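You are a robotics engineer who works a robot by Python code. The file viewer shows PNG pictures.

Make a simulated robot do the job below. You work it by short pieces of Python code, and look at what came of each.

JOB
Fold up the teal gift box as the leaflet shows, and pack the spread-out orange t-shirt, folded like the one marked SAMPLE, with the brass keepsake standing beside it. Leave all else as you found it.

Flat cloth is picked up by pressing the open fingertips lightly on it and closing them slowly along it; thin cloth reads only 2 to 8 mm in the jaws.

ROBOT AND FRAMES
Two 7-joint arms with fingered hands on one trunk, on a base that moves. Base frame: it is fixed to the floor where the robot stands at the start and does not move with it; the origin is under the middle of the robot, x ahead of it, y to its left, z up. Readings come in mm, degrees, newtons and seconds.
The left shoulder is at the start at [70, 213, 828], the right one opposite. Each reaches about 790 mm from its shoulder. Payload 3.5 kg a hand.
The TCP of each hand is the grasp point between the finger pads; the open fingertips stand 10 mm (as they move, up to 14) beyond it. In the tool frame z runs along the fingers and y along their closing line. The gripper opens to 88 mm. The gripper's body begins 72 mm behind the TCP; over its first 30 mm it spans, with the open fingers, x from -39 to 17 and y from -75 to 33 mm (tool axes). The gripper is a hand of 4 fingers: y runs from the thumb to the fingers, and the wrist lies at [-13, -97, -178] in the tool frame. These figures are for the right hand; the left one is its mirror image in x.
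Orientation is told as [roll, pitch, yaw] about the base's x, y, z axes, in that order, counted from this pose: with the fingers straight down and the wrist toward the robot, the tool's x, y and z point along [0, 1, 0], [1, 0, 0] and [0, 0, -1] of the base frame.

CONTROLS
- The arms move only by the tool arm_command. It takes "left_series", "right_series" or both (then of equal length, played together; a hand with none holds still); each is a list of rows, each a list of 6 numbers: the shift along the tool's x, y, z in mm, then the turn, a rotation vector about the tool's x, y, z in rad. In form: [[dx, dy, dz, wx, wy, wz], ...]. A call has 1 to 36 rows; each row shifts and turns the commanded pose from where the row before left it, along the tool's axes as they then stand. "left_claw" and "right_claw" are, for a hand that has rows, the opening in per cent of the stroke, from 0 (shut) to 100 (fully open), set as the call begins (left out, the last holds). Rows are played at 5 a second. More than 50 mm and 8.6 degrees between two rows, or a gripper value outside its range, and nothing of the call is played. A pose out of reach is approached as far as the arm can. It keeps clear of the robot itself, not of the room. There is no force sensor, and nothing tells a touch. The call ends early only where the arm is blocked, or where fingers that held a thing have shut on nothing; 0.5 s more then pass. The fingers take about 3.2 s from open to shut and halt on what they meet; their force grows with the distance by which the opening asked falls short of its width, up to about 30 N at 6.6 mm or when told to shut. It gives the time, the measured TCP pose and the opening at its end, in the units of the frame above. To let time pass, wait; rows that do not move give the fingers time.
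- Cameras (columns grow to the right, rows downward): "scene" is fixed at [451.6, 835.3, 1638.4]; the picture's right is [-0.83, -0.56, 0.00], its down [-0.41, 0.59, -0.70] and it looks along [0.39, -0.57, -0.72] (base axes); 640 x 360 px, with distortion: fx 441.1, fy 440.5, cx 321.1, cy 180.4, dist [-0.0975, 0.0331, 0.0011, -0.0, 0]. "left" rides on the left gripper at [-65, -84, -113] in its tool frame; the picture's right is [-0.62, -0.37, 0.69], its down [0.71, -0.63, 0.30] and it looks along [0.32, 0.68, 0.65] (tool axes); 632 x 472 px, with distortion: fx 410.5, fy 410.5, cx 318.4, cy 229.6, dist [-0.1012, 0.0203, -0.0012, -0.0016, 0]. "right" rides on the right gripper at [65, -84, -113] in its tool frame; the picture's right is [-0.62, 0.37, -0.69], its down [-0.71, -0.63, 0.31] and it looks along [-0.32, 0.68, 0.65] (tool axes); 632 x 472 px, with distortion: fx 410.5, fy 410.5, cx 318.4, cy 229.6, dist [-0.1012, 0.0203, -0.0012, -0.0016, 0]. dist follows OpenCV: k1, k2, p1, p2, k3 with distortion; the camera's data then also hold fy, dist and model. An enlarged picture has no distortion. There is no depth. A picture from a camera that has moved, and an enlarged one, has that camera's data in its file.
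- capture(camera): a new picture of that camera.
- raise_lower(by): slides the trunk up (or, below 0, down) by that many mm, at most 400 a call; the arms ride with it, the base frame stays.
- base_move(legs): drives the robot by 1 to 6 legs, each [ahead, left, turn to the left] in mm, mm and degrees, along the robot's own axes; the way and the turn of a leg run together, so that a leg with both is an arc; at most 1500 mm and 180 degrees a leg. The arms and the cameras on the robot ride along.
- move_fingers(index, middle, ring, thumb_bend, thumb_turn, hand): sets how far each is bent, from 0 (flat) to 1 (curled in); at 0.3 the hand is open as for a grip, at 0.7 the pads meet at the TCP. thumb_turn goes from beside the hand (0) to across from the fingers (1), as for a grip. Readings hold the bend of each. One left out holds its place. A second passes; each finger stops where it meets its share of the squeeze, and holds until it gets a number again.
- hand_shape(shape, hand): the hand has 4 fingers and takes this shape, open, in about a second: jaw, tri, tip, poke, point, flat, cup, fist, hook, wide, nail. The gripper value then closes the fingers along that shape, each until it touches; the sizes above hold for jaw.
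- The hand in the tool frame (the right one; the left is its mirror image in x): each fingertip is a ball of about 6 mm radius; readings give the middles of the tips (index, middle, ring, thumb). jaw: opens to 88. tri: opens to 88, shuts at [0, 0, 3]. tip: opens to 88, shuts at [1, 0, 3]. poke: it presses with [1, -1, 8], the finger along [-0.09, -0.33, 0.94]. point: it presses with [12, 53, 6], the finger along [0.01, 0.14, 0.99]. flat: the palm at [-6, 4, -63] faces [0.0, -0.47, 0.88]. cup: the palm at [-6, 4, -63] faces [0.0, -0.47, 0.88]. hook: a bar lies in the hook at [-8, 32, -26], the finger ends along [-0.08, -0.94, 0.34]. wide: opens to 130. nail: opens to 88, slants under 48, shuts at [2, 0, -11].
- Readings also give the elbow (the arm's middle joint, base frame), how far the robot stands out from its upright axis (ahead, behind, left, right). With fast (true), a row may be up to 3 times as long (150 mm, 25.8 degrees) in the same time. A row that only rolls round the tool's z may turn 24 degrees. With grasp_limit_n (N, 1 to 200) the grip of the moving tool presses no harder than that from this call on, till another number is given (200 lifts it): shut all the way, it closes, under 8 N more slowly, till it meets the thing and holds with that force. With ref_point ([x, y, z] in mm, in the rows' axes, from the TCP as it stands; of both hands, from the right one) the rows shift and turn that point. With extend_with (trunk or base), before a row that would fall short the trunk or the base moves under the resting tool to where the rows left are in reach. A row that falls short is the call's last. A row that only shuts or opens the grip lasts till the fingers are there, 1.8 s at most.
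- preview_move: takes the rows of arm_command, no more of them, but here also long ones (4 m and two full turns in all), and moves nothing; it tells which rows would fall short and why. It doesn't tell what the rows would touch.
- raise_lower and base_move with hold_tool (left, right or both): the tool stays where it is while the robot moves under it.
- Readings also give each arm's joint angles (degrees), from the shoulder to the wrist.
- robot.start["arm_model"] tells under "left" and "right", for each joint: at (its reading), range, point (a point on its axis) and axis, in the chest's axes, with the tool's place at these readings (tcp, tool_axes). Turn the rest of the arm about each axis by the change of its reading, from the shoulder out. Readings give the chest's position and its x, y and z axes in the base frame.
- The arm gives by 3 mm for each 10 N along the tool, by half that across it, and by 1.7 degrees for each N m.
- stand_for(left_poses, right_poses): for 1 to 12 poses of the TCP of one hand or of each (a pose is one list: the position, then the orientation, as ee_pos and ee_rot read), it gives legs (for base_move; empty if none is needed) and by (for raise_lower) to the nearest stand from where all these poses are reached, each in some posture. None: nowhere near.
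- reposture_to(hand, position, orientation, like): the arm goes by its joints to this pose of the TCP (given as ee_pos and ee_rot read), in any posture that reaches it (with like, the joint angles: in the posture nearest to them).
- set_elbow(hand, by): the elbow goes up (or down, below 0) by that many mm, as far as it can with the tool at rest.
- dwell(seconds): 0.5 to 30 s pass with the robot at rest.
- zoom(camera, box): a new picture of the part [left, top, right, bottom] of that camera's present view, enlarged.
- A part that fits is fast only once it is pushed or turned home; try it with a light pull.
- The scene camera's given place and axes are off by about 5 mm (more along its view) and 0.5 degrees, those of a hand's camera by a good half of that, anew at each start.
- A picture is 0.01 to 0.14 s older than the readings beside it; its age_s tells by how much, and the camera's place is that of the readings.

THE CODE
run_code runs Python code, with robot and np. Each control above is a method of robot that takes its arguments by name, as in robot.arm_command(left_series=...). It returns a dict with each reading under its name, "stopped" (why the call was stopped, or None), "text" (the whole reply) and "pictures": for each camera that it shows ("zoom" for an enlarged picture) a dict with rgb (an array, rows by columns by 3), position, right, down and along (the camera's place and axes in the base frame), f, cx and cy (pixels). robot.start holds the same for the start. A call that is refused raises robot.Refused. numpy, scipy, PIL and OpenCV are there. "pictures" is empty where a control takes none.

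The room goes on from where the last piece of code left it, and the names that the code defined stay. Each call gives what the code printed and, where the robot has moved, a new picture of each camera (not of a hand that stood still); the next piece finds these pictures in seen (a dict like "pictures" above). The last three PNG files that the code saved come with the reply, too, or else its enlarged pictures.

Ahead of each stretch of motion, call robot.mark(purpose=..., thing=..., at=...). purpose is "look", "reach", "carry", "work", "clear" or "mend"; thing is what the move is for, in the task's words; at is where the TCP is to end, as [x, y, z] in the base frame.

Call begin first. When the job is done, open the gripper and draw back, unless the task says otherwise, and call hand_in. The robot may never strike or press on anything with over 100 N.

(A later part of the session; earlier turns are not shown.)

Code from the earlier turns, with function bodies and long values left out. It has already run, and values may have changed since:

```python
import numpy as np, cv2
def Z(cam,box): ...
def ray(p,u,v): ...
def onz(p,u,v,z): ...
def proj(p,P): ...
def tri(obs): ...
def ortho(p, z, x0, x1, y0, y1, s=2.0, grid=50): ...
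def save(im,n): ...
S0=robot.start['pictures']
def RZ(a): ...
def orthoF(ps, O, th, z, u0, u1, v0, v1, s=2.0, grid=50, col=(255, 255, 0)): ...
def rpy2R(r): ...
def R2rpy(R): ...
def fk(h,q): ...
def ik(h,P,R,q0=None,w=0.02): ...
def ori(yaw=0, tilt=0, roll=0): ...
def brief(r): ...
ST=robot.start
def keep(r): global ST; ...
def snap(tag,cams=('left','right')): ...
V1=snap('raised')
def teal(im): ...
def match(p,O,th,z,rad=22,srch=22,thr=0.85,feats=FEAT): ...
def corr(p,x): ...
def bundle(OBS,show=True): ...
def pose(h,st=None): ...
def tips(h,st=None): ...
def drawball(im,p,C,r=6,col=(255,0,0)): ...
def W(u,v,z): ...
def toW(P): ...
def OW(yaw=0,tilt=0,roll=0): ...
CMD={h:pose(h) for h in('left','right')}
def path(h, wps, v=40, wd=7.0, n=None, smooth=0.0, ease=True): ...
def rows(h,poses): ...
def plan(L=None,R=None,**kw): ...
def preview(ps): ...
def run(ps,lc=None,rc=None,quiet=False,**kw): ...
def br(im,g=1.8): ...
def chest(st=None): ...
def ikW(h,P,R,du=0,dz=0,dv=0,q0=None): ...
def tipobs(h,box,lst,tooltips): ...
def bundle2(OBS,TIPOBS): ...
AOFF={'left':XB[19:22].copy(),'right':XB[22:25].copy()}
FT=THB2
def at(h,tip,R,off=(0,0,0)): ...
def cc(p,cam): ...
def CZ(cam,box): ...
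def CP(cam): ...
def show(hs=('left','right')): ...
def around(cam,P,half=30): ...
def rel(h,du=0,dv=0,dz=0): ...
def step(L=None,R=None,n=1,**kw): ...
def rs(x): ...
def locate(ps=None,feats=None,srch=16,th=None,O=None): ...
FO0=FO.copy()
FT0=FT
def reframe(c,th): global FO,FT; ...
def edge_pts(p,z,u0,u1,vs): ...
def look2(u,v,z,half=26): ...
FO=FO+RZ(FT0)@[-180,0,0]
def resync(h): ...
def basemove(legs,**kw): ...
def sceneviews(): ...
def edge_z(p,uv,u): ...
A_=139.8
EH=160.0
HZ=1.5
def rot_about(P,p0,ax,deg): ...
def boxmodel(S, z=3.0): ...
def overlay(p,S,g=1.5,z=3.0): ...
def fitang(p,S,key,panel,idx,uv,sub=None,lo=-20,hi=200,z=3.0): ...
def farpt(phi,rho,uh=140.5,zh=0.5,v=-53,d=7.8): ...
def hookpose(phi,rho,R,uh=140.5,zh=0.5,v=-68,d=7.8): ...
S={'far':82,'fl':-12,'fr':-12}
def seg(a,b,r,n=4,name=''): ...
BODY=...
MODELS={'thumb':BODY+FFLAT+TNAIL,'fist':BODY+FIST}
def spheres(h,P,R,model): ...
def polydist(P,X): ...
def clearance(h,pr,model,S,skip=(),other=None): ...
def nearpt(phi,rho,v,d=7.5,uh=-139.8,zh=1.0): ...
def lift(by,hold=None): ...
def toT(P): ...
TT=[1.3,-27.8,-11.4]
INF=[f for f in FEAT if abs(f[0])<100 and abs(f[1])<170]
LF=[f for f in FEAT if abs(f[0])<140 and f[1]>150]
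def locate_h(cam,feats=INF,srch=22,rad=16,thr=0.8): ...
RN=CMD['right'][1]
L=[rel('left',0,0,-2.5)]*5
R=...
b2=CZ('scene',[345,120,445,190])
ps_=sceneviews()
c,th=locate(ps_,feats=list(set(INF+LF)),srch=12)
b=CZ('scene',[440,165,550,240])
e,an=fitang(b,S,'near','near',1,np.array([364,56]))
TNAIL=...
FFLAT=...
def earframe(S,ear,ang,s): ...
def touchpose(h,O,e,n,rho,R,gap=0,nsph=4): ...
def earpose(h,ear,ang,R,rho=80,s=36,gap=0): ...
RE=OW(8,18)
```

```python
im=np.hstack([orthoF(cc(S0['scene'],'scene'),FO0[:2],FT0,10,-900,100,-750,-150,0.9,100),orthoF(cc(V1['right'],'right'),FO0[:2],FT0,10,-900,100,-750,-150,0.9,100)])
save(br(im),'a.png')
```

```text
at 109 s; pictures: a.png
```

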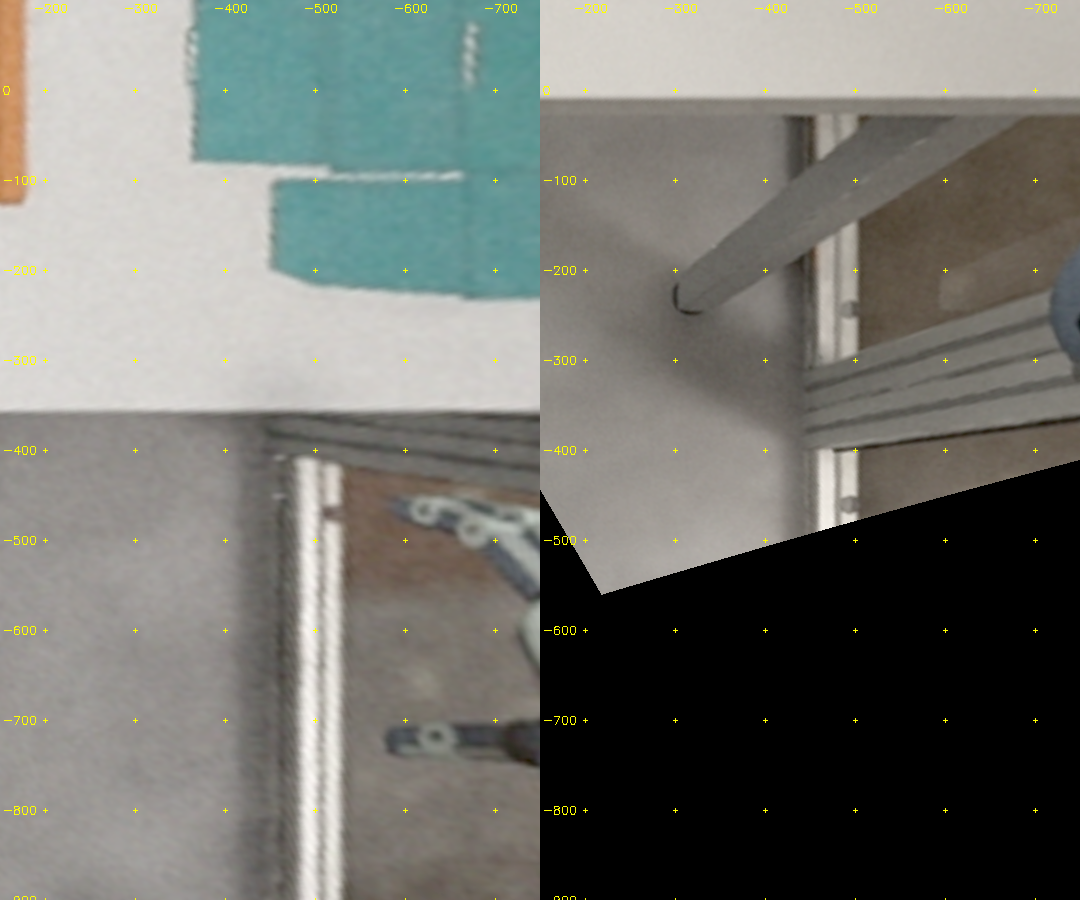

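```python
robot.mark(purpose='reach',thing='near right ear of the teal gift box',at=earpose('right','nr',-8,OW(-5,18),gap=8)[0].tolist())
basemove([[0,85,0]],hold_tool='both')
for h in CMD: resync(h)
show(); print(ST['stands out'],toT(ST['right_elbow']).round())
RE=OW(-5,18)
ps=plan(L=[rel('left',0,0,-3)],R=[earpose('right','nr',-2,RE,gap=12,rho=72)],v=30)
preview(ps); run(ps); print(ST['stands out'],toT(ST['right_elbow']).round())
ps_=sceneviews(); c,th=locate(ps_,feats=list(set(INF+LF)),srch=12); reframe(c,th)
save(overlay(CP('right'),S),'a.png')
```

```text
stopped None chest in table frame [-695.2  147.4  436.2] 0.44
left tcp [11.9 82.7 -6.9] err [0.  0.  0.4] rot err [0. 0. 0.] gap 80.6 q [ 84.  -8.  39.  55.  14. -15. -75.]
   tips [[9.5, 77.8, 42.4], [19.2, 84.4, 41.6], [31.9, 90.8, 46.3], [5.2, 58.8, 8.3]] tool [[-4.4, -4.2, -49.2], [7.2, -6.2, -48.1], [21.4, -7.6, -52.7], [-15.9, 16.5, -17.9]]
right tcp [-156.3  -99.2   51.9] err [0.  0.  0.4] rot err [0. 0. 0.] gap 93.1 q [ 89.  18.  18. 135.  84.  94.  56.]
   tips [[-83.4, -81.5, 89.0], [-72.3, -97.5, 86.6], [-78.3, -118.4, 87.0], [-185.2, -101.4, 57.9]] tool [[9.9, 80.4, -21.1], [-7.2, 89.1, -16.9], [-27.3, 81.1, -19.0], [0.9, -27.1, -11.8]]
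[570.0, 260.0, 270.0, 360.0] [-342. -146.  404.]
every row is in reach
left fingertips at the last pose, as now bent (base frame): [[675.0, -80.0, 836.0], [685.0, -71.0, 835.0], [695.0, -63.0, 840.0], [675.0, -99.0, 802.0]]
right fingertips at the last pose, as now bent (base frame): [[656.0, -404.0, 881.0], [666.0, -422.0, 880.0], [660.0, -440.0, 881.0], [557.0, -422.0, 838.0]]
t 113.2 chest z 1239.1
left tcp [14.  81.4 -4.4] err [ 2.1 -1.3  5.9] rot err [-0.8 -0.1 -0.1] gap 80.6 q [ 84.  -8.  39.  55.  13. -16. -75.]
   tips [[11.0, 78.2, 45.1], [21.2, 83.8, 44.1], [33.9, 90.3, 48.7], [4.8, 61.3, 10.6]] tool [[-4.4, -5.4, -49.2], [7.2, -6.2, -48.1], [21.4, -7.6, -52.7], [-16.7, 12.4, -16.8]]
right tcp [-138.3 -234.9   30.3] err [-0.1  0.5  0.7] rot err [-0.  -0.2  0.1] gap 93.1 q [ 81.  11. -13. 119.  67. 100.  78.]
   tips [[-67.9, -231.0, 75.4], [-59.9, -248.9, 74.2], [-69.8, -268.2, 73.7], [-167.6, -231.4, 33.0]] tool [[9.9, 80.4, -21.1], [-7.2, 89.1, -16.9], [-27.3, 81.1, -19.0], [0.9, -27.1, -11.8]]
[580.0, 260.0, 270.0, 420.0] [-344. -124.  366.]
n 8 shift (-1.1-0j) turn -0.21 res 0.89
at 113 s; pictures: scene, right, a.png
```

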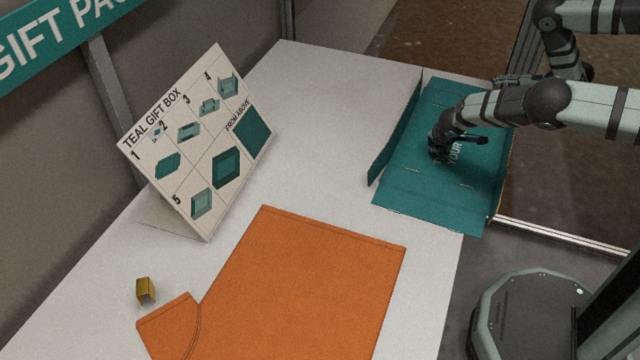

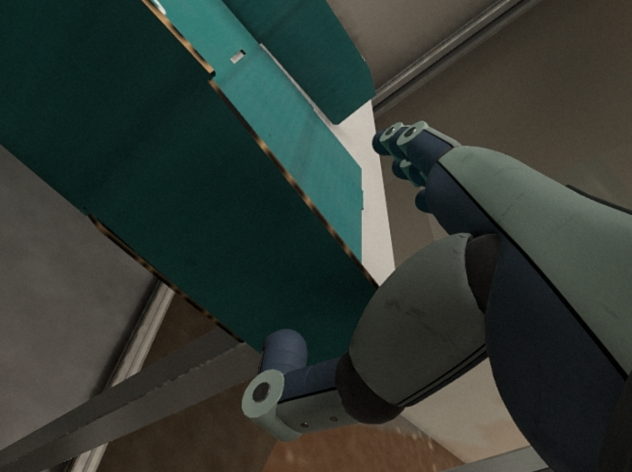

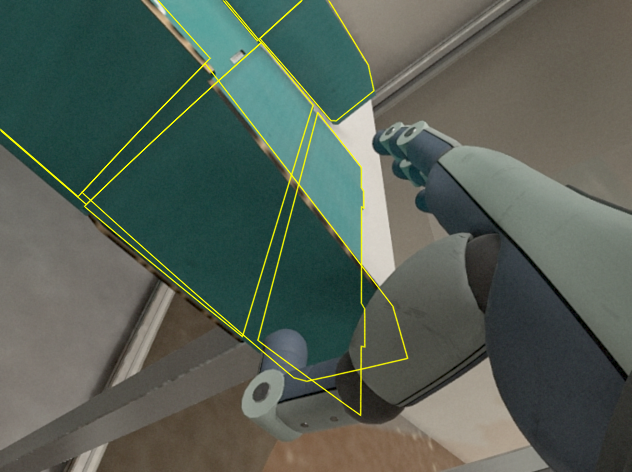

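```python
robot.mark(purpose='work',thing='near right ear of the teal gift box, folded in',at=earpose('right','nr',145,RE)[0].tolist())
def earsweep(h,ear,angs,yaws,rhos,gap=0,tilt=18,s=36):
    return [earpose(h,ear,a,OW(y,tilt),rho=r,gap=gap,s=s) for a,y,r in zip(angs,yaws,rhos)]
angs=[0,12,30,50,70,90,108,124,136,144,146]
R=earsweep('right','nr',angs,np.linspace(-5,12,len(angs)),np.linspace(72,80,len(angs)))
run({'right':R}); show(['left'])
S['nr']=145
p=CP('right'); save(overlay(p,S),'a.png'); b=CZ('scene',[440,70,540,150]); save(overlay(b,S),'b.png')
```

```text
t 118.0 chest z 1238.1
right tcp [ -41.5 -115.8   48.7] err [ 10.  -20.1   2.9] rot err [ 0.1  0.1 -4. ] gap 92.8 q [ 83. -24. -54. 116. -62.  77.  -7.]
   tips [[26.5, -96.3, 93.5], [38.3, -111.9, 92.1], [32.9, -133.0, 91.6], [-69.6, -119.3, 51.2]] tool [[9.9, 80.4, -21.1], [-7.2, 89.1, -16.9], [-27.3, 81.1, -19.0], [0.5, -26.2, -11.1]]
left tcp [15.2 81.2 -6.2] err [ 2.5 -1.5  4.1] rot err [-0.6 -0.2  0. ] gap 80.6 q [ 84.  -8.  39.  55.  13. -15. -75.]
   tips [[11.7, 76.7, 42.9], [22.4, 83.5, 42.3], [35.1, 89.9, 47.0], [7.8, 58.3, 9.2]] tool [[-5.3, -4.5, -48.9], [7.2, -6.2, -48.1], [21.4, -7.6, -52.7], [-16.3, 15.4, -17.7]]
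at 118 s; pictures: scene, right, a.png, b.png
```

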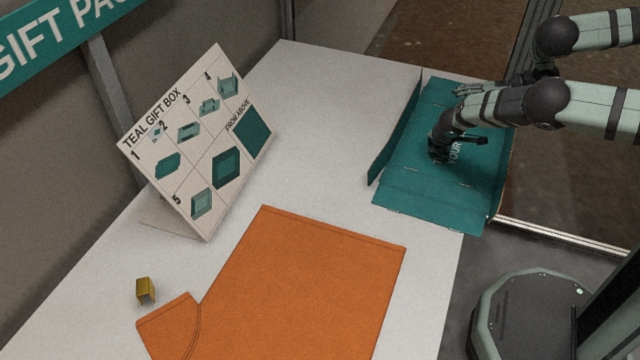

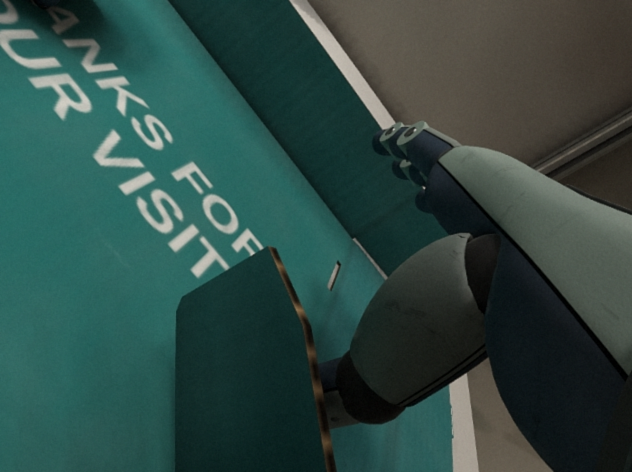

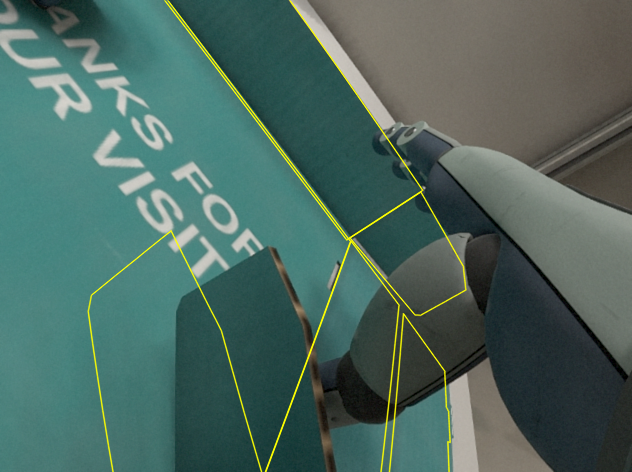

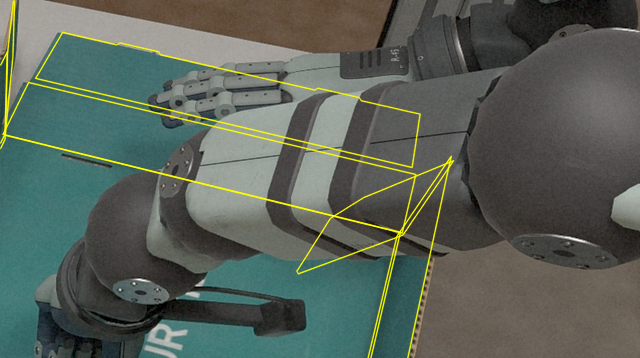

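```python
print(ST['text']); print(toT(ST['right_elbow']).round(),toT(ST['left_elbow']).round())
print(fitang(p,S,'nr','nr',3,np.array([272,248])))
resync('right')
for yaw in (8,-10,-25):
    R=earsweep('right','nr',[136,146],[(8+yaw)/2,yaw],[80,80]); ps={'right':path('right',R,v=10)}; print(yaw); preview(ps)
```

```text
t: 118.0
left_ee_pos: [679.8, -76.7, 791.1]
left_ee_rot: [-0.3, 8.4, -55.9]
left_finger_gap: 80.6
left_shape: fist
left_bend: [1.0, 1.0, 1.0, 0.87, 0.85]
left_fingertips: [[-5.3, -4.5, -48.9], [7.2, -6.2, -48.1], [21.4, -7.6, -52.7], [-16.3, 15.4, -17.7]]
left_joint angles: [83.6, -7.8, 38.9, 54.7, 13.0, -15.4, -74.9]
left_elbow: [466.9, 102.1, 1183.9]
right_ee_pos: [659.6, -285.3, 854.2]
right_ee_rot: [0.1, -17.9, 17.9]
right_finger_gap: 92.8
right_shape: fingers
right_bend: [0.01, 0.0, 0.01, 0.38, 1.0]
right_fingertips: [[9.9, 80.4, -21.1], [-7.2, 89.1, -16.9], [-27.3, 81.1, -19.0], [0.5, -26.2, -11.1]]
right_joint angles: [82.9, -24.5, -53.7, 115.8, -61.9, 77.0, -6.6]
right_elbow: [516.2, -159.9, 1187.0]
right hand out of reach, approached as far as the arm can: row 9 (row 9: the arm would meet the robot's body; short by 7.0 mm and 1.0 degrees)
right joints allow a turn about the tool's z of: [0.0, 0.0]
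trunk travel left (down, up): [-802.0, 38.0]
robot x, y, heading: [153.1, -127.5, 12.8]
stands out: [580.0, 260.0, 270.0, 330.0]
chest position: [159.0, -128.8, 1238.1]
chest axes: [[0.974, 0.2264, -0.0025], [-0.2264, 0.974, 0.0003], [0.0025, 0.0003, 1.0]]
[-352.   39.  385.] [-343.  306.  382.]
(np.float64(1.4382433049133327), np.float64(129.5))
8
every row is in reach
right fingertips at the last pose, as now bent (base frame): [[712.0, -239.0, 897.0], [726.0, -254.0, 896.0], [724.0, -274.0, 896.0], [621.0, -279.0, 854.0]]
-10
every row is in reach
right fingertips at the last pose, as now bent (base frame): [[722.0, -273.0, 897.0], [730.0, -292.0, 896.0], [723.0, -310.0, 897.0], [623.0, -283.0, 854.0]]
-25
every row is in reach
right fingertips at the last pose, as now bent (base frame): [[721.0, -302.0, 898.0], [725.0, -323.0, 896.0], [712.0, -338.0, 897.0], [623.0, -286.0, 855.0]]
at 118 s; pictures: scene
```

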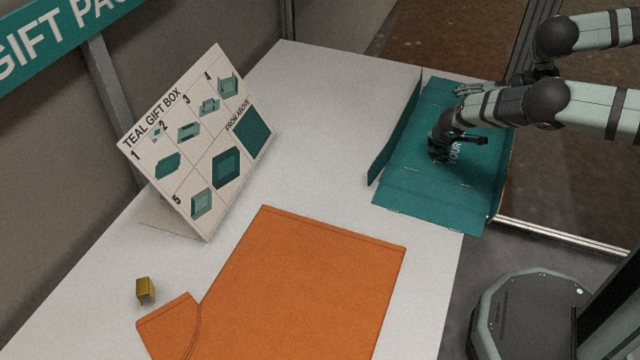

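```python
def run(ps,lc=None,rc=None,quiet=False,**kw):
    a={h+'_series':rows(h,p) for h,p in ps.items()}
    if lc is not None: a['left_claw']=lc
    if rc is not None: a['right_claw']=rc
    r=keep(robot.arm_command(**a,**kw)); bad=False
    for h,p in ps.items(): CMD[h]=p[-1]
    for ln in r['text'].split('\n'):
        if 'out of reach' in ln or 'short' in ln or 'blocked' in ln: print('!!',ln); bad=True
    if r['stopped']: print('STOPPED',r['stopped']); bad=True
    if not quiet or bad: print('t',r['t'],'chest z',r['chest position'][2],'out',r['stands out']); show(ps.keys())
    if bad:
        for h in ps: resync(h)
    r['bad']=bad; return r
def ok(ps):
    r=robot.preview_move(**{h+'_series':rows(h,p) for h,p in ps.items()})
    good='every row is in reach' in r['text']
    if not good: print(r['text'])
    return good
R=earsweep('right','nr',[138,149],[-1,-10],[80,80]); ps={'right':path('right',R,v=10)}
run(ps)
p=CP('right'); S['nr']=148; save(overlay(p,S),'a.png')
```

```text
t 120.0 chest z 1238.6 out [580.0, 260.0, 270.0, 410.0]
right tcp [ -52.2 -109.6   46.1] err [-0.  -0.7  0.4] rot err [-0.  0. -0.] gap 92.8 q [102.  28.  12. 122.   2.  75. -18.]
   tips [[18.4, -112.0, 91.0], [24.9, -130.5, 89.7], [13.2, -148.9, 89.2], [-79.8, -104.3, 48.6]] tool [[9.9, 80.4, -21.1], [-7.2, 89.1, -16.9], [-27.3, 81.1, -19.0], [0.4, -26.0, -11.1]]
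at 120 s; pictures: scene, right, a.png
```

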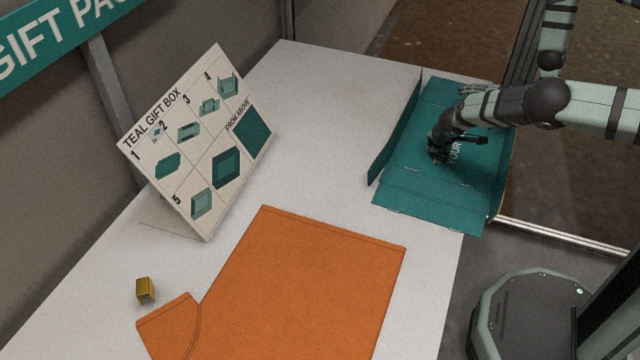

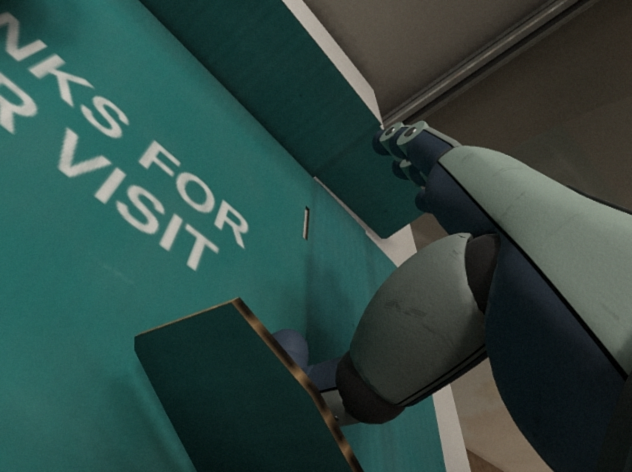

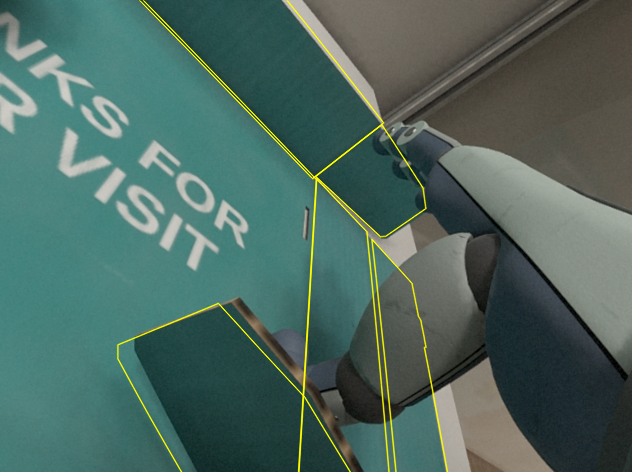

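```python
print(fitang(p,S,'nr','nr',3,np.array([236,299])))
keep(robot.dwell(seconds=3))
R=earsweep('right','nr',[143,128,110,92,76,64],[-10,-10,-8,-6,-4,-2],[80,80,82,86,94,104])
ps={'right':R}; 
if ok(ps): run(ps)
p=CP('right'); S['nr']=86; save(overlay(p,S),'a.png'); b=CZ('scene',[440,70,540,150]); save(overlay(b,S),'b.png')
```

```text
(np.float64(5.913414190044109), np.float64(145.5))
t 124.8 chest z 1237.9 out [580.0, 260.0, 270.0, 450.0]
right tcp [ -20.7 -218.    51.2] err [ 0.1 -0.2 -0.2] rot err [ 0.   0.  -0.1] gap 92.8 q [ 95.   6. -38. 108. -59.  62. -26.]
   tips [[49.5, -210.7, 96.1], [58.5, -228.2, 94.8], [49.5, -248.0, 94.3], [-48.8, -216.6, 53.7]] tool [[9.9, 80.4, -21.1], [-7.2, 89.1, -16.9], [-27.3, 81.1, -19.0], [0.4, -26.0, -11.1]]
at 125 s; pictures: scene, right, a.png, b.png
```

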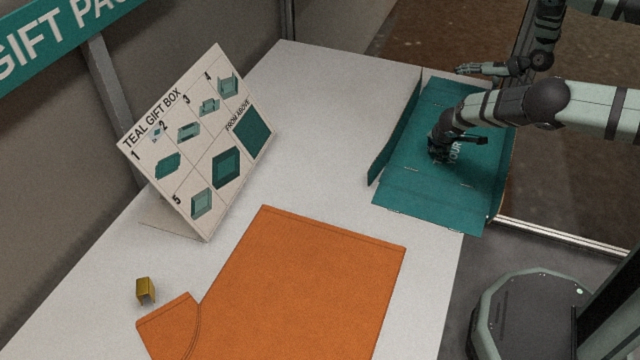

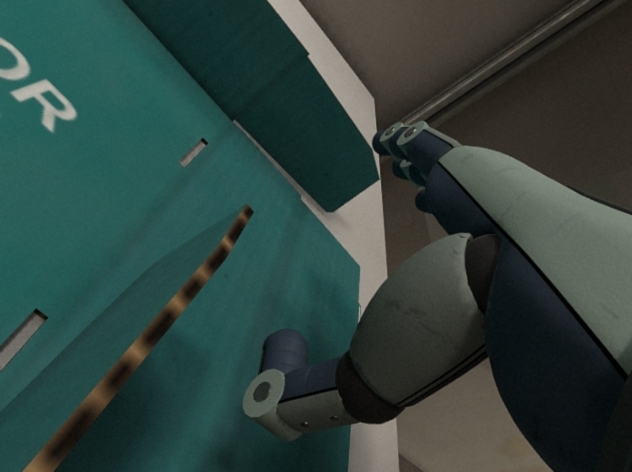

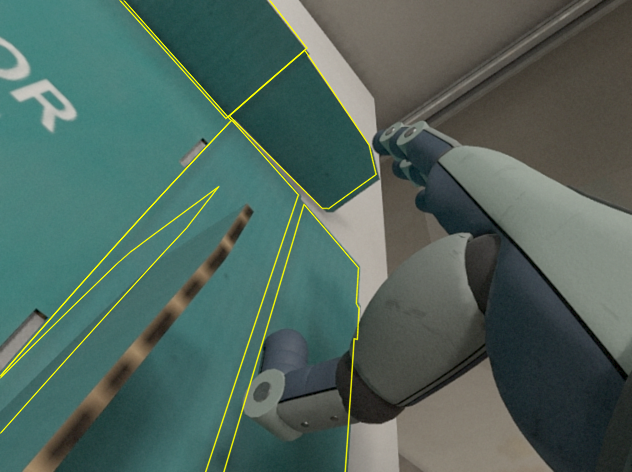

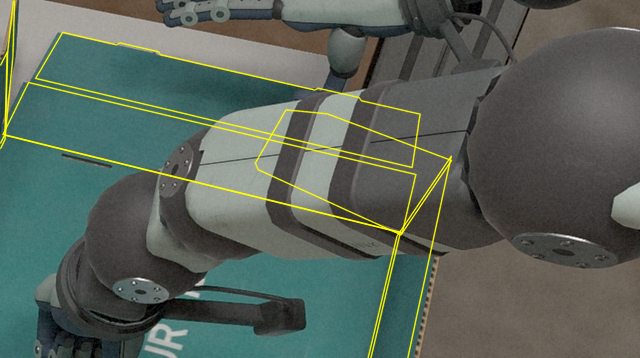

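```python
e,a=fitang(p,S,'nr','nr',3,np.array([248,206])); print(e,a); S['nr']=a
def earpose2(h,ear,ang,R,rho=80,s=46,gap=0):
    T=dict(S); T[ear]=ang; P=boxmodel(T,1.5)[ear]; g=0
    for it in range(4):
        pr=earpose(h,ear,ang,R,rho=rho,s=s,gap=g+8); C,r,nm=spheres(h,*pr,'thumb'); k=[i for i,n in enumerate(nm) if n in('tip','ip','thumb')]
        g+=8-(polydist(P,C[k])-r[k]-1.5).min()
    return earpose(h,ear,ang,R,rho=rho,s=s,gap=g+gap)
def earsweep(h,ear,angs,yaws,rhos,gap=0,tilt=18,s=46):
    return [earpose2(h,ear,a,OW(y,tilt),rho=r,gap=gap,s=s) for a,y,r in zip(angs,yaws,rhos)]
RE=OW(-12,20)
st=earpose2('right','fr',-12,RE,rho=66,s=50,gap=7)
up=(st[0]+[0,0,42],RE); mid=at('right',(60,-232,92),RE,TT)
ap=path('right',[mid,up,st],v=[40,40,14],smooth=0.6)
print(min((clearance('right',pr,'thumb',S)[0] for pr in ap)))
angs=[-8,8,28,50,72,94,114,130,142,150,152]
sw=earsweep('right','fr',angs,np.linspace(-12,0,len(angs)),np.linspace(66,80,len(angs)),tilt=20,s=48)
print(min((clearance('right',pr,'thumb',{**S,'fr':a},skip=[(n,'fr') for n in('tip','ip','thumb')],other=('left',*pose('left'),'fist'))[0] for pr,a in zip(sw,angs))))
print(len(ap),ok({'right':ap+sw}))
```

```text
9.909486990392425 81.5
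(7.1, 'thumb', 'fr')
(28.2, 'fing', 'far')
12 True
at 125 s; pictures: scene
```

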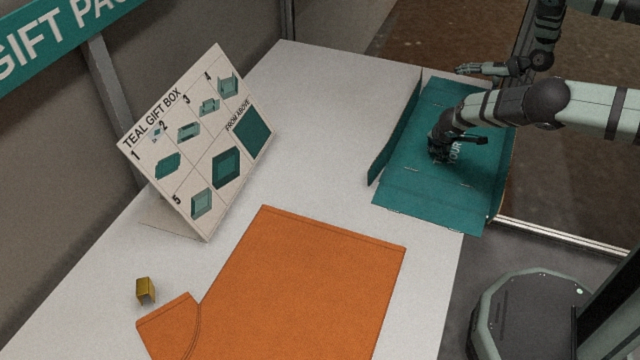

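```python
robot.mark(purpose='reach',thing='far right ear of the teal gift box',at=st[0].tolist())
r=run({'right':ap})
if not r['bad']:
    robot.mark(purpose='work',thing='far right ear of the teal gift box, folded in',at=sw[-1][0].tolist())
    r=run({'right':sw}); show(['left'])
S['fr']=150
p=CP('right'); save(overlay(p,S),'a.png'); b=CZ('scene',[395,55,495,130]); save(overlay(b,S),'b.png')
```

```text
t 128.0 chest z 1237.9 out [800.0, 260.0, 270.0, 440.0]
right tcp [ 232.4 -227.1   45.5] err [ 0.5 -0.9  1.5] rot err [ 0.1 -0.3 -0.3] gap 92.8 q [ 81.  13. -10.  35.  -3.  11.  12.]
   tips [[301.0, -232.1, 93.2], [306.8, -250.8, 92.2], [294.5, -268.7, 91.4], [204.9, -220.8, 46.9]] tool [[9.9, 80.4, -21.1], [-7.2, 89.1, -16.9], [-27.3, 81.1, -19.0], [0.4, -26.0, -11.1]]
t 131.3 chest z 1238.2 out [720.0, 260.0, 270.0, 300.0]
right tcp [134.3 -97.7  56.9] err [-0.4 -0.3  1.2] rot err [-0.1  0.  -0.2] gap 92.8 q [101.   1.  -8.  84.  -5.  40.   4.]
   tips [[202.6, -87.9, 104.2], [212.2, -105.0, 103.3], [203.9, -125.1, 102.5], [104.9, -96.8, 58.9]] tool [[9.9, 80.4, -21.1], [-7.2, 89.1, -16.9], [-27.3, 81.1, -19.0], [0.8, -26.9, -11.9]]
left tcp [15.6 80.9 -5.9] err [ 2.8 -1.9  4.4] rot err [-0.7 -0.2  0. ] gap 80.6 q [ 84.  -8.  39.  55.  13. -15. -75.]
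   tips [[12.1, 76.4, 43.2], [22.7, 83.2, 42.6], [35.4, 89.7, 47.3], [8.5, 58.5, 8.6]] tool [[-5.3, -4.5, -48.9], [7.2, -6.2, -48.1], [21.4, -7.6, -52.7], [-15.7, 15.2, -16.8]]
at 131 s; pictures: scene, right, a.png, b.png
```

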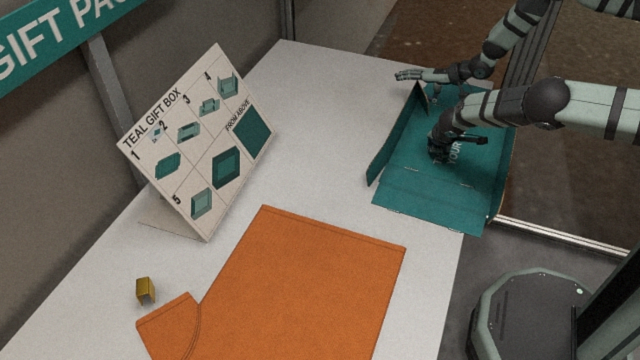

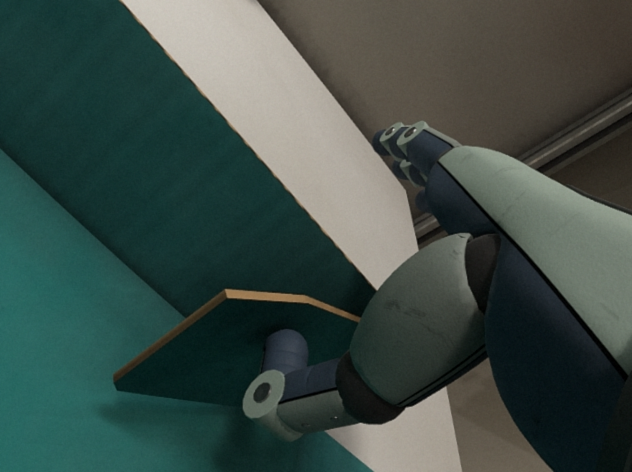

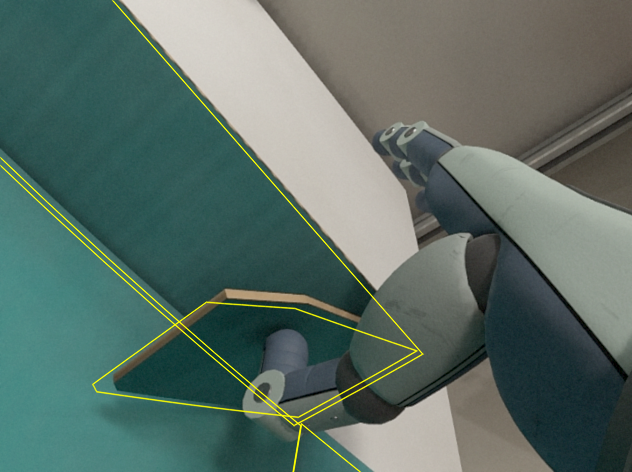

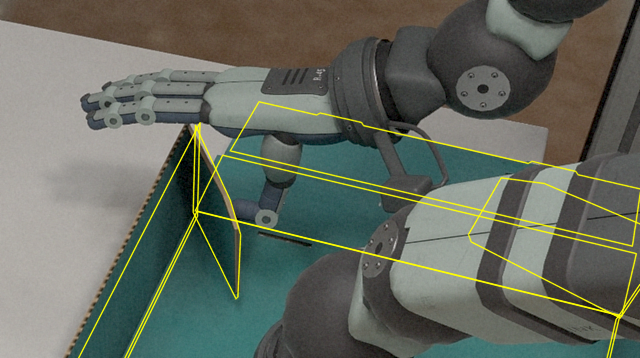

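```python
keep(robot.dwell(seconds=2.5))
R=earsweep('right','fr',[146,130,112,94,78,66],[0,0,0,0,0,0],[80,80,82,86,94,104],tilt=20,s=48)
ps={'right':R}
if ok(ps): run(ps)
p=CP('right'); S['fr']=83; save(overlay(p,S),'a.png'); b=CZ('scene',[395,55,495,130]); save(overlay(b,S),'b.png')
```

```text
t 135.6 chest z 1238.2 out [670.0, 260.0, 270.0, 420.0]
right tcp [  95.4 -215.9   62.3] err [-0.6 -1.   1.1] rot err [-0.1  0.  -0.2] gap 92.8 q [100.  10. -27.  87. -32.  44.  -7.]
   tips [[163.7, -206.2, 109.6], [173.3, -223.3, 108.7], [165.0, -243.4, 107.9], [66.0, -215.0, 64.3]] tool [[9.9, 80.4, -21.1], [-7.2, 89.1, -16.9], [-27.3, 81.1, -19.0], [0.8, -26.9, -11.9]]
at 136 s; pictures: scene, right, a.png, b.png
```

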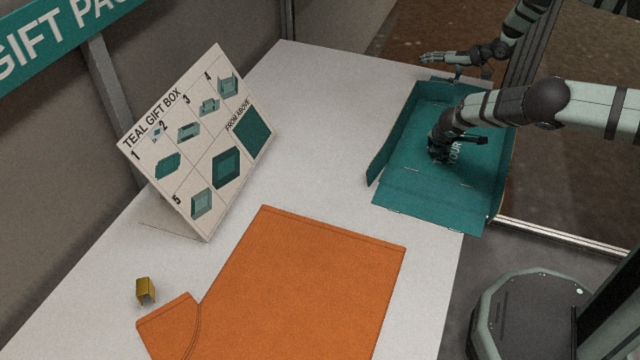

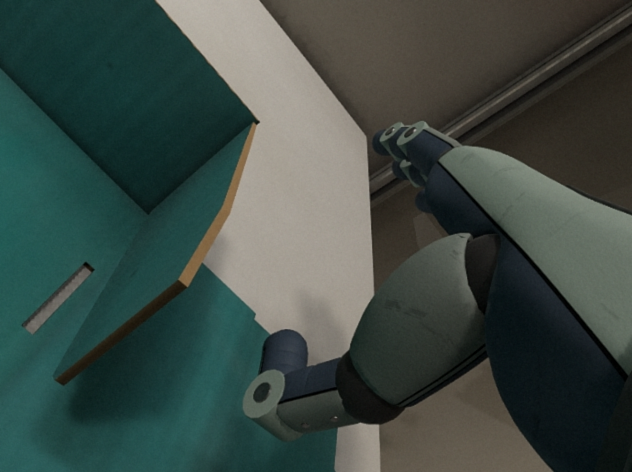

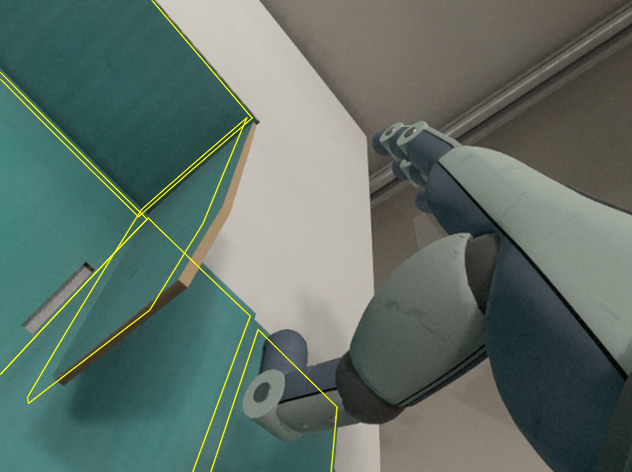

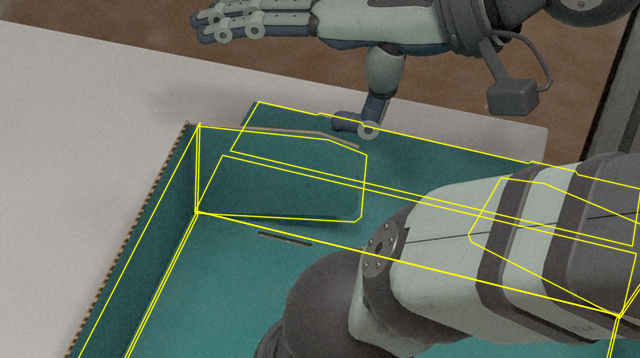

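```python
e,a=fitang(b,S,'far','far',2,np.array([188,124])); print(e,a); S['far']=a
e,a=fitang(p,S,'fr','fr',3,np.array([180,282])); print(e,a); S['fr']=a
TT=[0.8,-27.0,-11.6]
RH=OW(5,12)
robot.mark(purpose='reach',thing='floor of the teal gift box, to hold it down',at=at('right',(-12,-88,6),RH,TT)[0].tolist())
ap=path('right',[at('right',(45,-215,104),OW(0,18),TT),at('right',(-8,-105,104),RH,TT),at('right',(-12,-88,60),RH,TT),at('right',(-12,-88,14),RH,TT),at('right',(-12,-88,4),RH,TT)],v=[30,40,30,22,5],smooth=0.6)
for pr in ap: print(clearance('right',pr,'thumb',S,other=('left',*pose('left'),'fist'))[:2])
print(ok({'right':ap}))
```

```text
2.7588597950779534 76.0
21.560263102467843 83.0
[(32.3, 'ip', 'fr'), (32.6, 'thumb', 'fr')]
[(31.1, 'ip', 'fr'), (31.3, 'tip', 'fr')]
[(23.7, 'tip', 'fr'), (27.7, 'ip', 'fr')]
[(35.6, 'tip', 'fr'), (41.3, 'ip', 'fr')]
[(50.3, 'fing', 'fr'), (55.6, 'ip', 'nr')]
[(51.8, 'fing', 'fr'), (61.5, 'fing', 'far')]
[(50.6, 'fing', 'fr'), (51.3, 'fing', 'far')]
[(30.4, 'ip', 'base'), (31.0, 'tip', 'base')]
[(11.1, 'ip', 'base'), (11.7, 'tip', 'base')]
[(0.6, 'ip', 'base'), (1.2, 'tip', 'base')]
[(-4.0, 'ip', 'base'), (-3.4, 'tip', 'base')]
[(-6.0, 'ip', 'base'), (-5.4, 'tip', 'base')]
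True
at 136 s; pictures: scene
```

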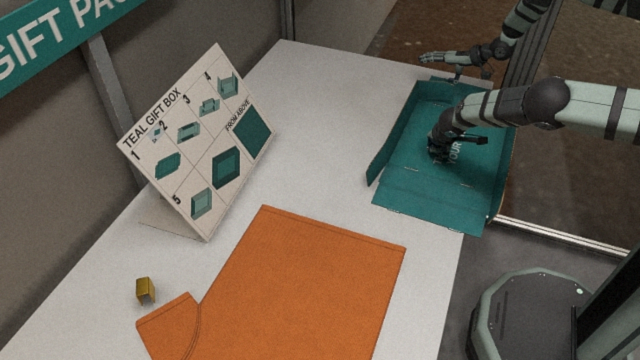

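```python
r=run({'right':ap})
robot.mark(purpose='reach',thing='near left ear of the teal gift box',at=earpose2('left','nl',-2,OW(-5,18),rho=72,s=38,gap=10)[0].tolist())
resync('left')
ps=plan(L=[rel('left',0,0,50),at('left',(-10,130,100),OW(-45,0))],v=[25,35],smooth=0.6)
if ok(ps): run(ps)
keep(robot.hand_shape(shape='nail',hand='left'))
TL=[-0.8,-27.0,-11.6]
ps=plan(L=[at('left',(-120,215,110),OW(-5,18),TL)])
if ok(ps): run(ps,lc=45)
keep(robot.move_fingers(index=0,middle=0,ring=0,hand='left')); show(); print(ST['left_bend'],toT(ST['left_elbow']).round())
ps_=sceneviews(); c,th=locate(ps_,feats=list(set(INF+LF)),srch=12); reframe(c,th)
save(overlay(CZ('scene',[345,60,545,240]),S),'a.png')
```

```text
t 138.3 chest z 1239.0 out [610.0, 260.0, 270.0, 300.0]
right tcp [ 16.5 -86.7   1.3] err [-0.3 -0.4  3. ] rot err [-0.3 -0.2 -0.1] gap 92.8 q [ 97.  -4. -14. 101. -15.  52.  -1.]
   tips [[89.5, -70.3, 38.8], [100.3, -86.5, 36.7], [93.8, -107.3, 37.1], [-12.3, -89.1, 7.1]] tool [[9.9, 80.4, -21.1], [-7.2, 89.1, -16.9], [-27.3, 81.1, -19.0], [0.0, -27.0, -11.8]]
t 140.6 chest z 1238.5 out [610.0, 260.0, 320.0, 300.0]
left tcp [-11.5 131.7  95. ] err [-1.5  1.7 -5. ] rot err [ 0.6  0.4 -0.1] gap 80.6 q [102.  12.  46.  97.  18.  14. -58.]
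   tips [[-18.2, 130.6, 144.0], [-10.5, 140.6, 143.2], [-1.4, 151.6, 147.9], [-12.4, 110.4, 111.2]] tool [[-5.3, -4.5, -48.9], [7.2, -6.2, -48.1], [21.4, -7.6, -52.7], [-15.6, 14.3, -16.4]]
t 144.6 chest z 1237.9 out [610.0, 260.0, 400.0, 290.0]
left tcp [-92.4 215.3 104.6] err [-1.7  2.1 -2.7] rot err [0.5 0.3 0.1] gap 39.7 q [ 62.  32.  89. 127.  74.  83. -19.]
   tips [[-70.8, 212.1, 122.7], [-107.4, 223.1, 141.1], [-110.8, 237.4, 146.5], [-121.0, 216.2, 107.7]] tool [[-1.2, 26.3, -10.6], [6.8, -3.8, -39.4], [20.8, -6.5, -45.9], [-1.5, -26.3, -11.6]]
left tcp [-92.5 214.8 104.6] err [-1.7  1.6 -2.7] rot err [0.5 0.3 0.1] gap 68.5 q [ 62.  32.  89. 127.  74.  83. -19.]
   tips [[-41.9, 201.7, 130.5], [-78.4, 221.2, 120.1], [-85.2, 237.0, 124.4], [-120.6, 217.2, 107.1]] tool [[-8.5, 57.0, -9.0], [7.7, 17.6, -10.6], [22.9, 11.1, -17.0], [0.0, -26.1, -10.9]]
right tcp [ 17.  -86.5   1.1] err [ 0.3 -0.2  2.8] rot err [-0.4 -0.  -0.1] gap 93.1 q [ 98.  -4. -14. 101. -15.  52.  -1.]
   tips [[90.2, -70.0, 38.4], [101.0, -86.3, 36.2], [94.4, -107.0, 36.7], [-11.7, -88.9, 7.0]] tool [[9.9, 80.4, -21.1], [-7.2, 89.1, -16.9], [-27.3, 81.1, -19.0], [0.0, -27.0, -11.8]]
[0.28, 0.7, 0.74, 0.39, 1.0] [-395.  495.  310.]
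n 19 shift (1.4-1j) turn 0.24 res 0.47
at 146 s; pictures: scene, right, left, a.png
```

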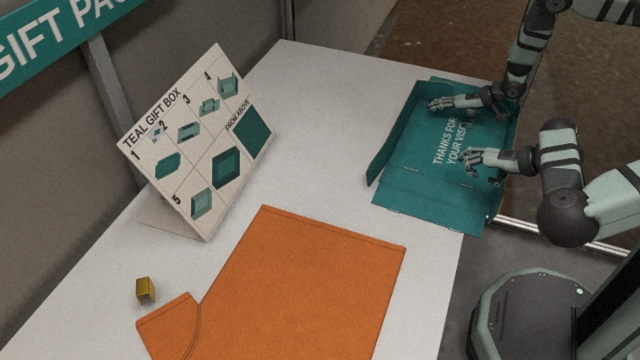

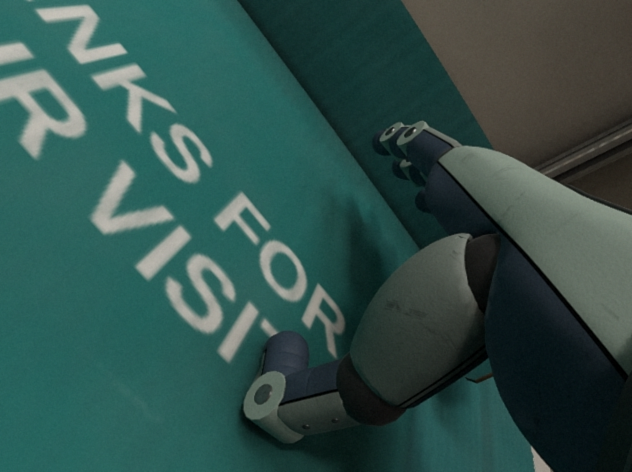

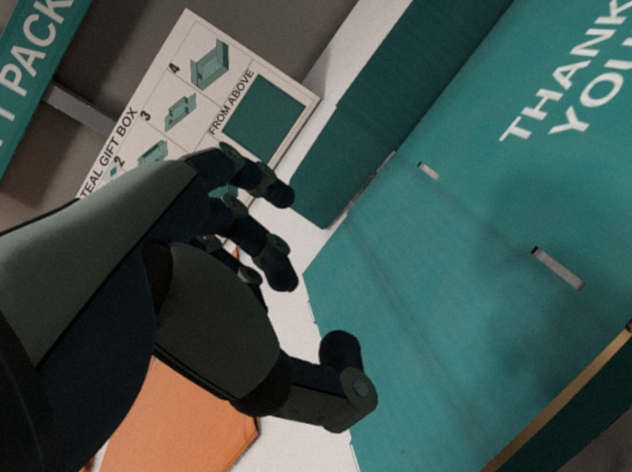

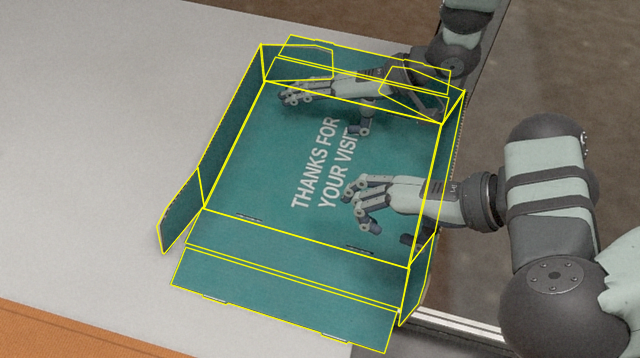

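```python
resync('left')
RE=OW(0,18)
st=earpose2('left','nl',-2,RE,rho=72,s=38,gap=9)
ap=path('left',[(st[0]+[0,0,62],RE),st],v=[14,10],smooth=0.8)
angs=[2,14,32,52,72,92,110,126,138,147,150]
sw=earsweep('left','nl',angs,np.linspace(0,-4,len(angs)),np.linspace(72,80,len(angs)),s=38)
print(len(ap),min((clearance('left',pr,'thumb',S)[0] for pr in ap)),min((clearance('left',pr,'thumb',{**S,'nl':a},skip=[(n,'nl') for n in('tip','ip','thumb')],other=('right',*pose('right'),'thumb'))[0] for pr,a in zip(sw,angs))))
if ok({'left':ap+sw}):
    r=run({'left':ap}); print(ST['left_bend'])
    if not r['bad'] and max(ST['left_bend'][:3])<0.15:
        robot.mark(purpose='work',thing='near left ear of the teal gift box, folded in',at=sw[-1][0].tolist())
        r=run({'left':sw}); show(['right'])
S['nl']=148
p=CP('left'); save(overlay(p,S),'a.png'); b=CZ('scene',[430,130,540,230]); save(overlay(b,S),'b.png')
```

```text
12 (3.6, 'tip', 'nl') (18.3, 'palm', 'nl')
!! stopped in row 12 (left hand): the arm was blocked; the commanded pose is now the measured one
STOPPED stopped in row 12 (left hand): the arm was blocked; the commanded pose is now the measured one
t 148.9 chest z 1238.4 out [610.0, 260.0, 410.0, 290.0]
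left tcp [-131.4  230.3   58.6] err [ 4.1 -1.7 26.5] rot err [-0.8  0.6 -0.3] gap 83.8 q [ 63.  31.  72. 126.  63.  92. -13.]
   tips [[-59.8, 221.5, 102.1], [-51.0, 239.6, 100.2], [-59.3, 257.9, 100.8], [-152.3, 230.3, 66.8]] tool [[-9.0, 81.3, -20.0], [9.1, 89.1, -15.8], [27.4, 81.3, -19.1], [-0.3, -17.5, -14.0]]
[0.0, 0.0, 0.02, 0.45, 1.0]
at 149 s; pictures: scene, right, left, a.png, b.png
```

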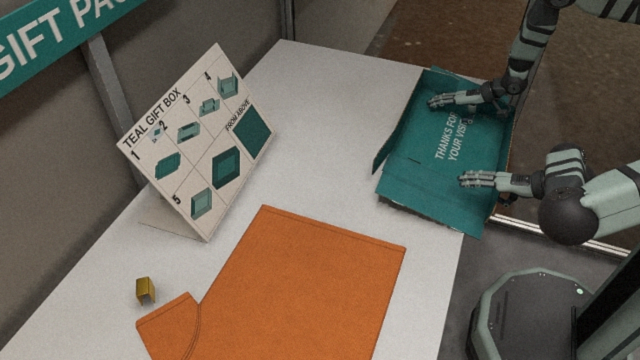

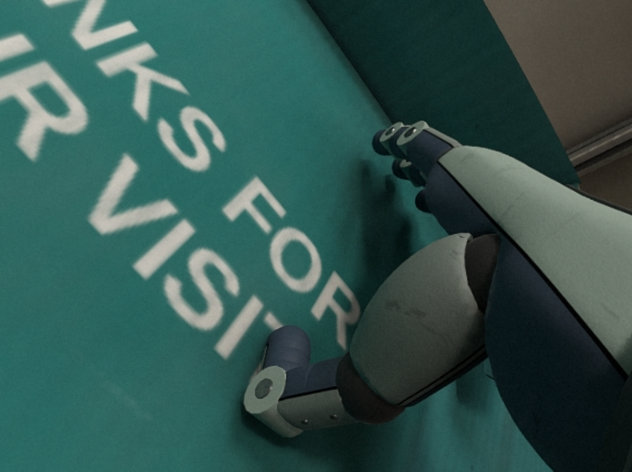

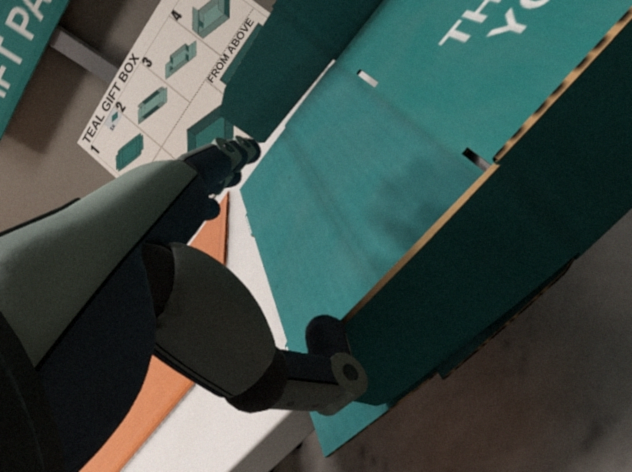

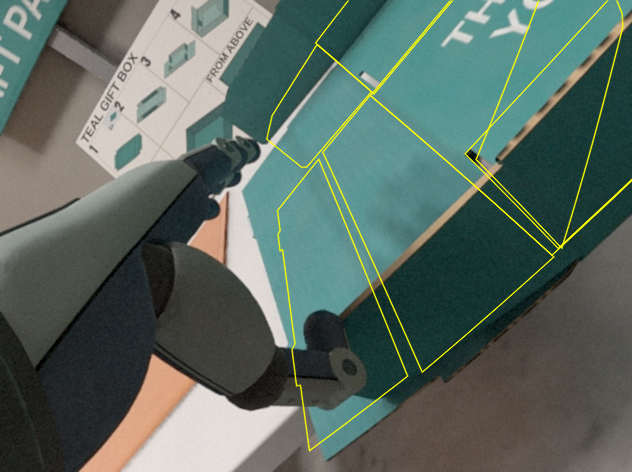

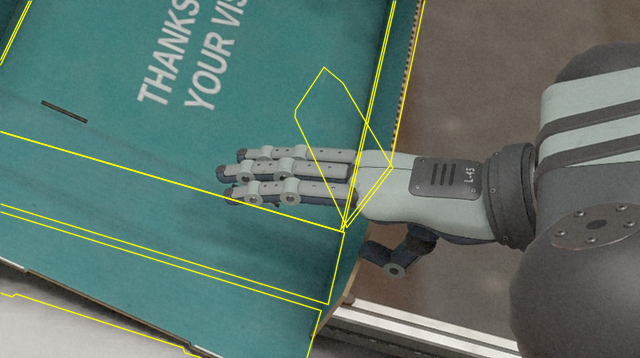

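```python
robot.mark(purpose='mend',thing='near left ear of the teal gift box',at=rel('left',-12,0,30)[0].tolist())
run({'left':[rel('left',0,0,5),rel('left',0,0,13),rel('left',-4,0,23),rel('left',-12,0,30)]}); show(['right'])
ps_=sceneviews(); c,th=locate(ps_,feats=list(set(INF+LF)),srch=20); reframe(c,th)
print('blank in table frame',toT(FO).round(1),np.degrees(FT-FT0).round(2))
S['nl']=-2
p=CP('left'); save(overlay(p,S),'a.png'); b=CZ('scene',[430,150,540,240]); save(overlay(b,S),'b.png'); save(overlay(CZ('scene',[345,60,545,240]),S),'c.png')
```

```text
t 150.4 chest z 1237.9 out [610.0, 260.0, 430.0, 290.0]
left tcp [-146.4  230.    80. ] err [-3.  -0.4 -8.2] rot err [ 0.3 -0.2 -0. ] gap 93.1 q [ 54.  36.  83. 132.  58.  96. -29.]
   tips [[-75.0, 220.9, 123.7], [-66.2, 239.0, 122.0], [-74.5, 257.3, 122.6], [-174.7, 230.3, 82.7]] tool [[-9.0, 81.3, -20.0], [9.1, 89.1, -15.8], [27.4, 81.3, -19.1], [0.1, -26.2, -11.1]]
right tcp [ 16.  -85.4   9.4] err [ 1.  -0.1 11.1] rot err [-0.4  0.3 -0.2] gap 92.5 q [ 99.  -4. -15. 102. -15.  51.  -1.]
   tips [[89.5, -69.4, 46.3], [100.2, -85.8, 44.1], [93.5, -106.4, 44.6], [-12.2, -86.4, 15.8]] tool [[9.9, 80.4, -21.1], [-7.2, 89.1, -16.9], [-27.3, 81.1, -19.0], [1.2, -26.4, -12.0]]
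n 17 shift (2.5+1.3j) turn 0.86 res 0.33
blank in table frame [-189.7    2.7    0. ] -1.62
at 150 s; pictures: scene, right, left, a.png, b.png, c.png
```

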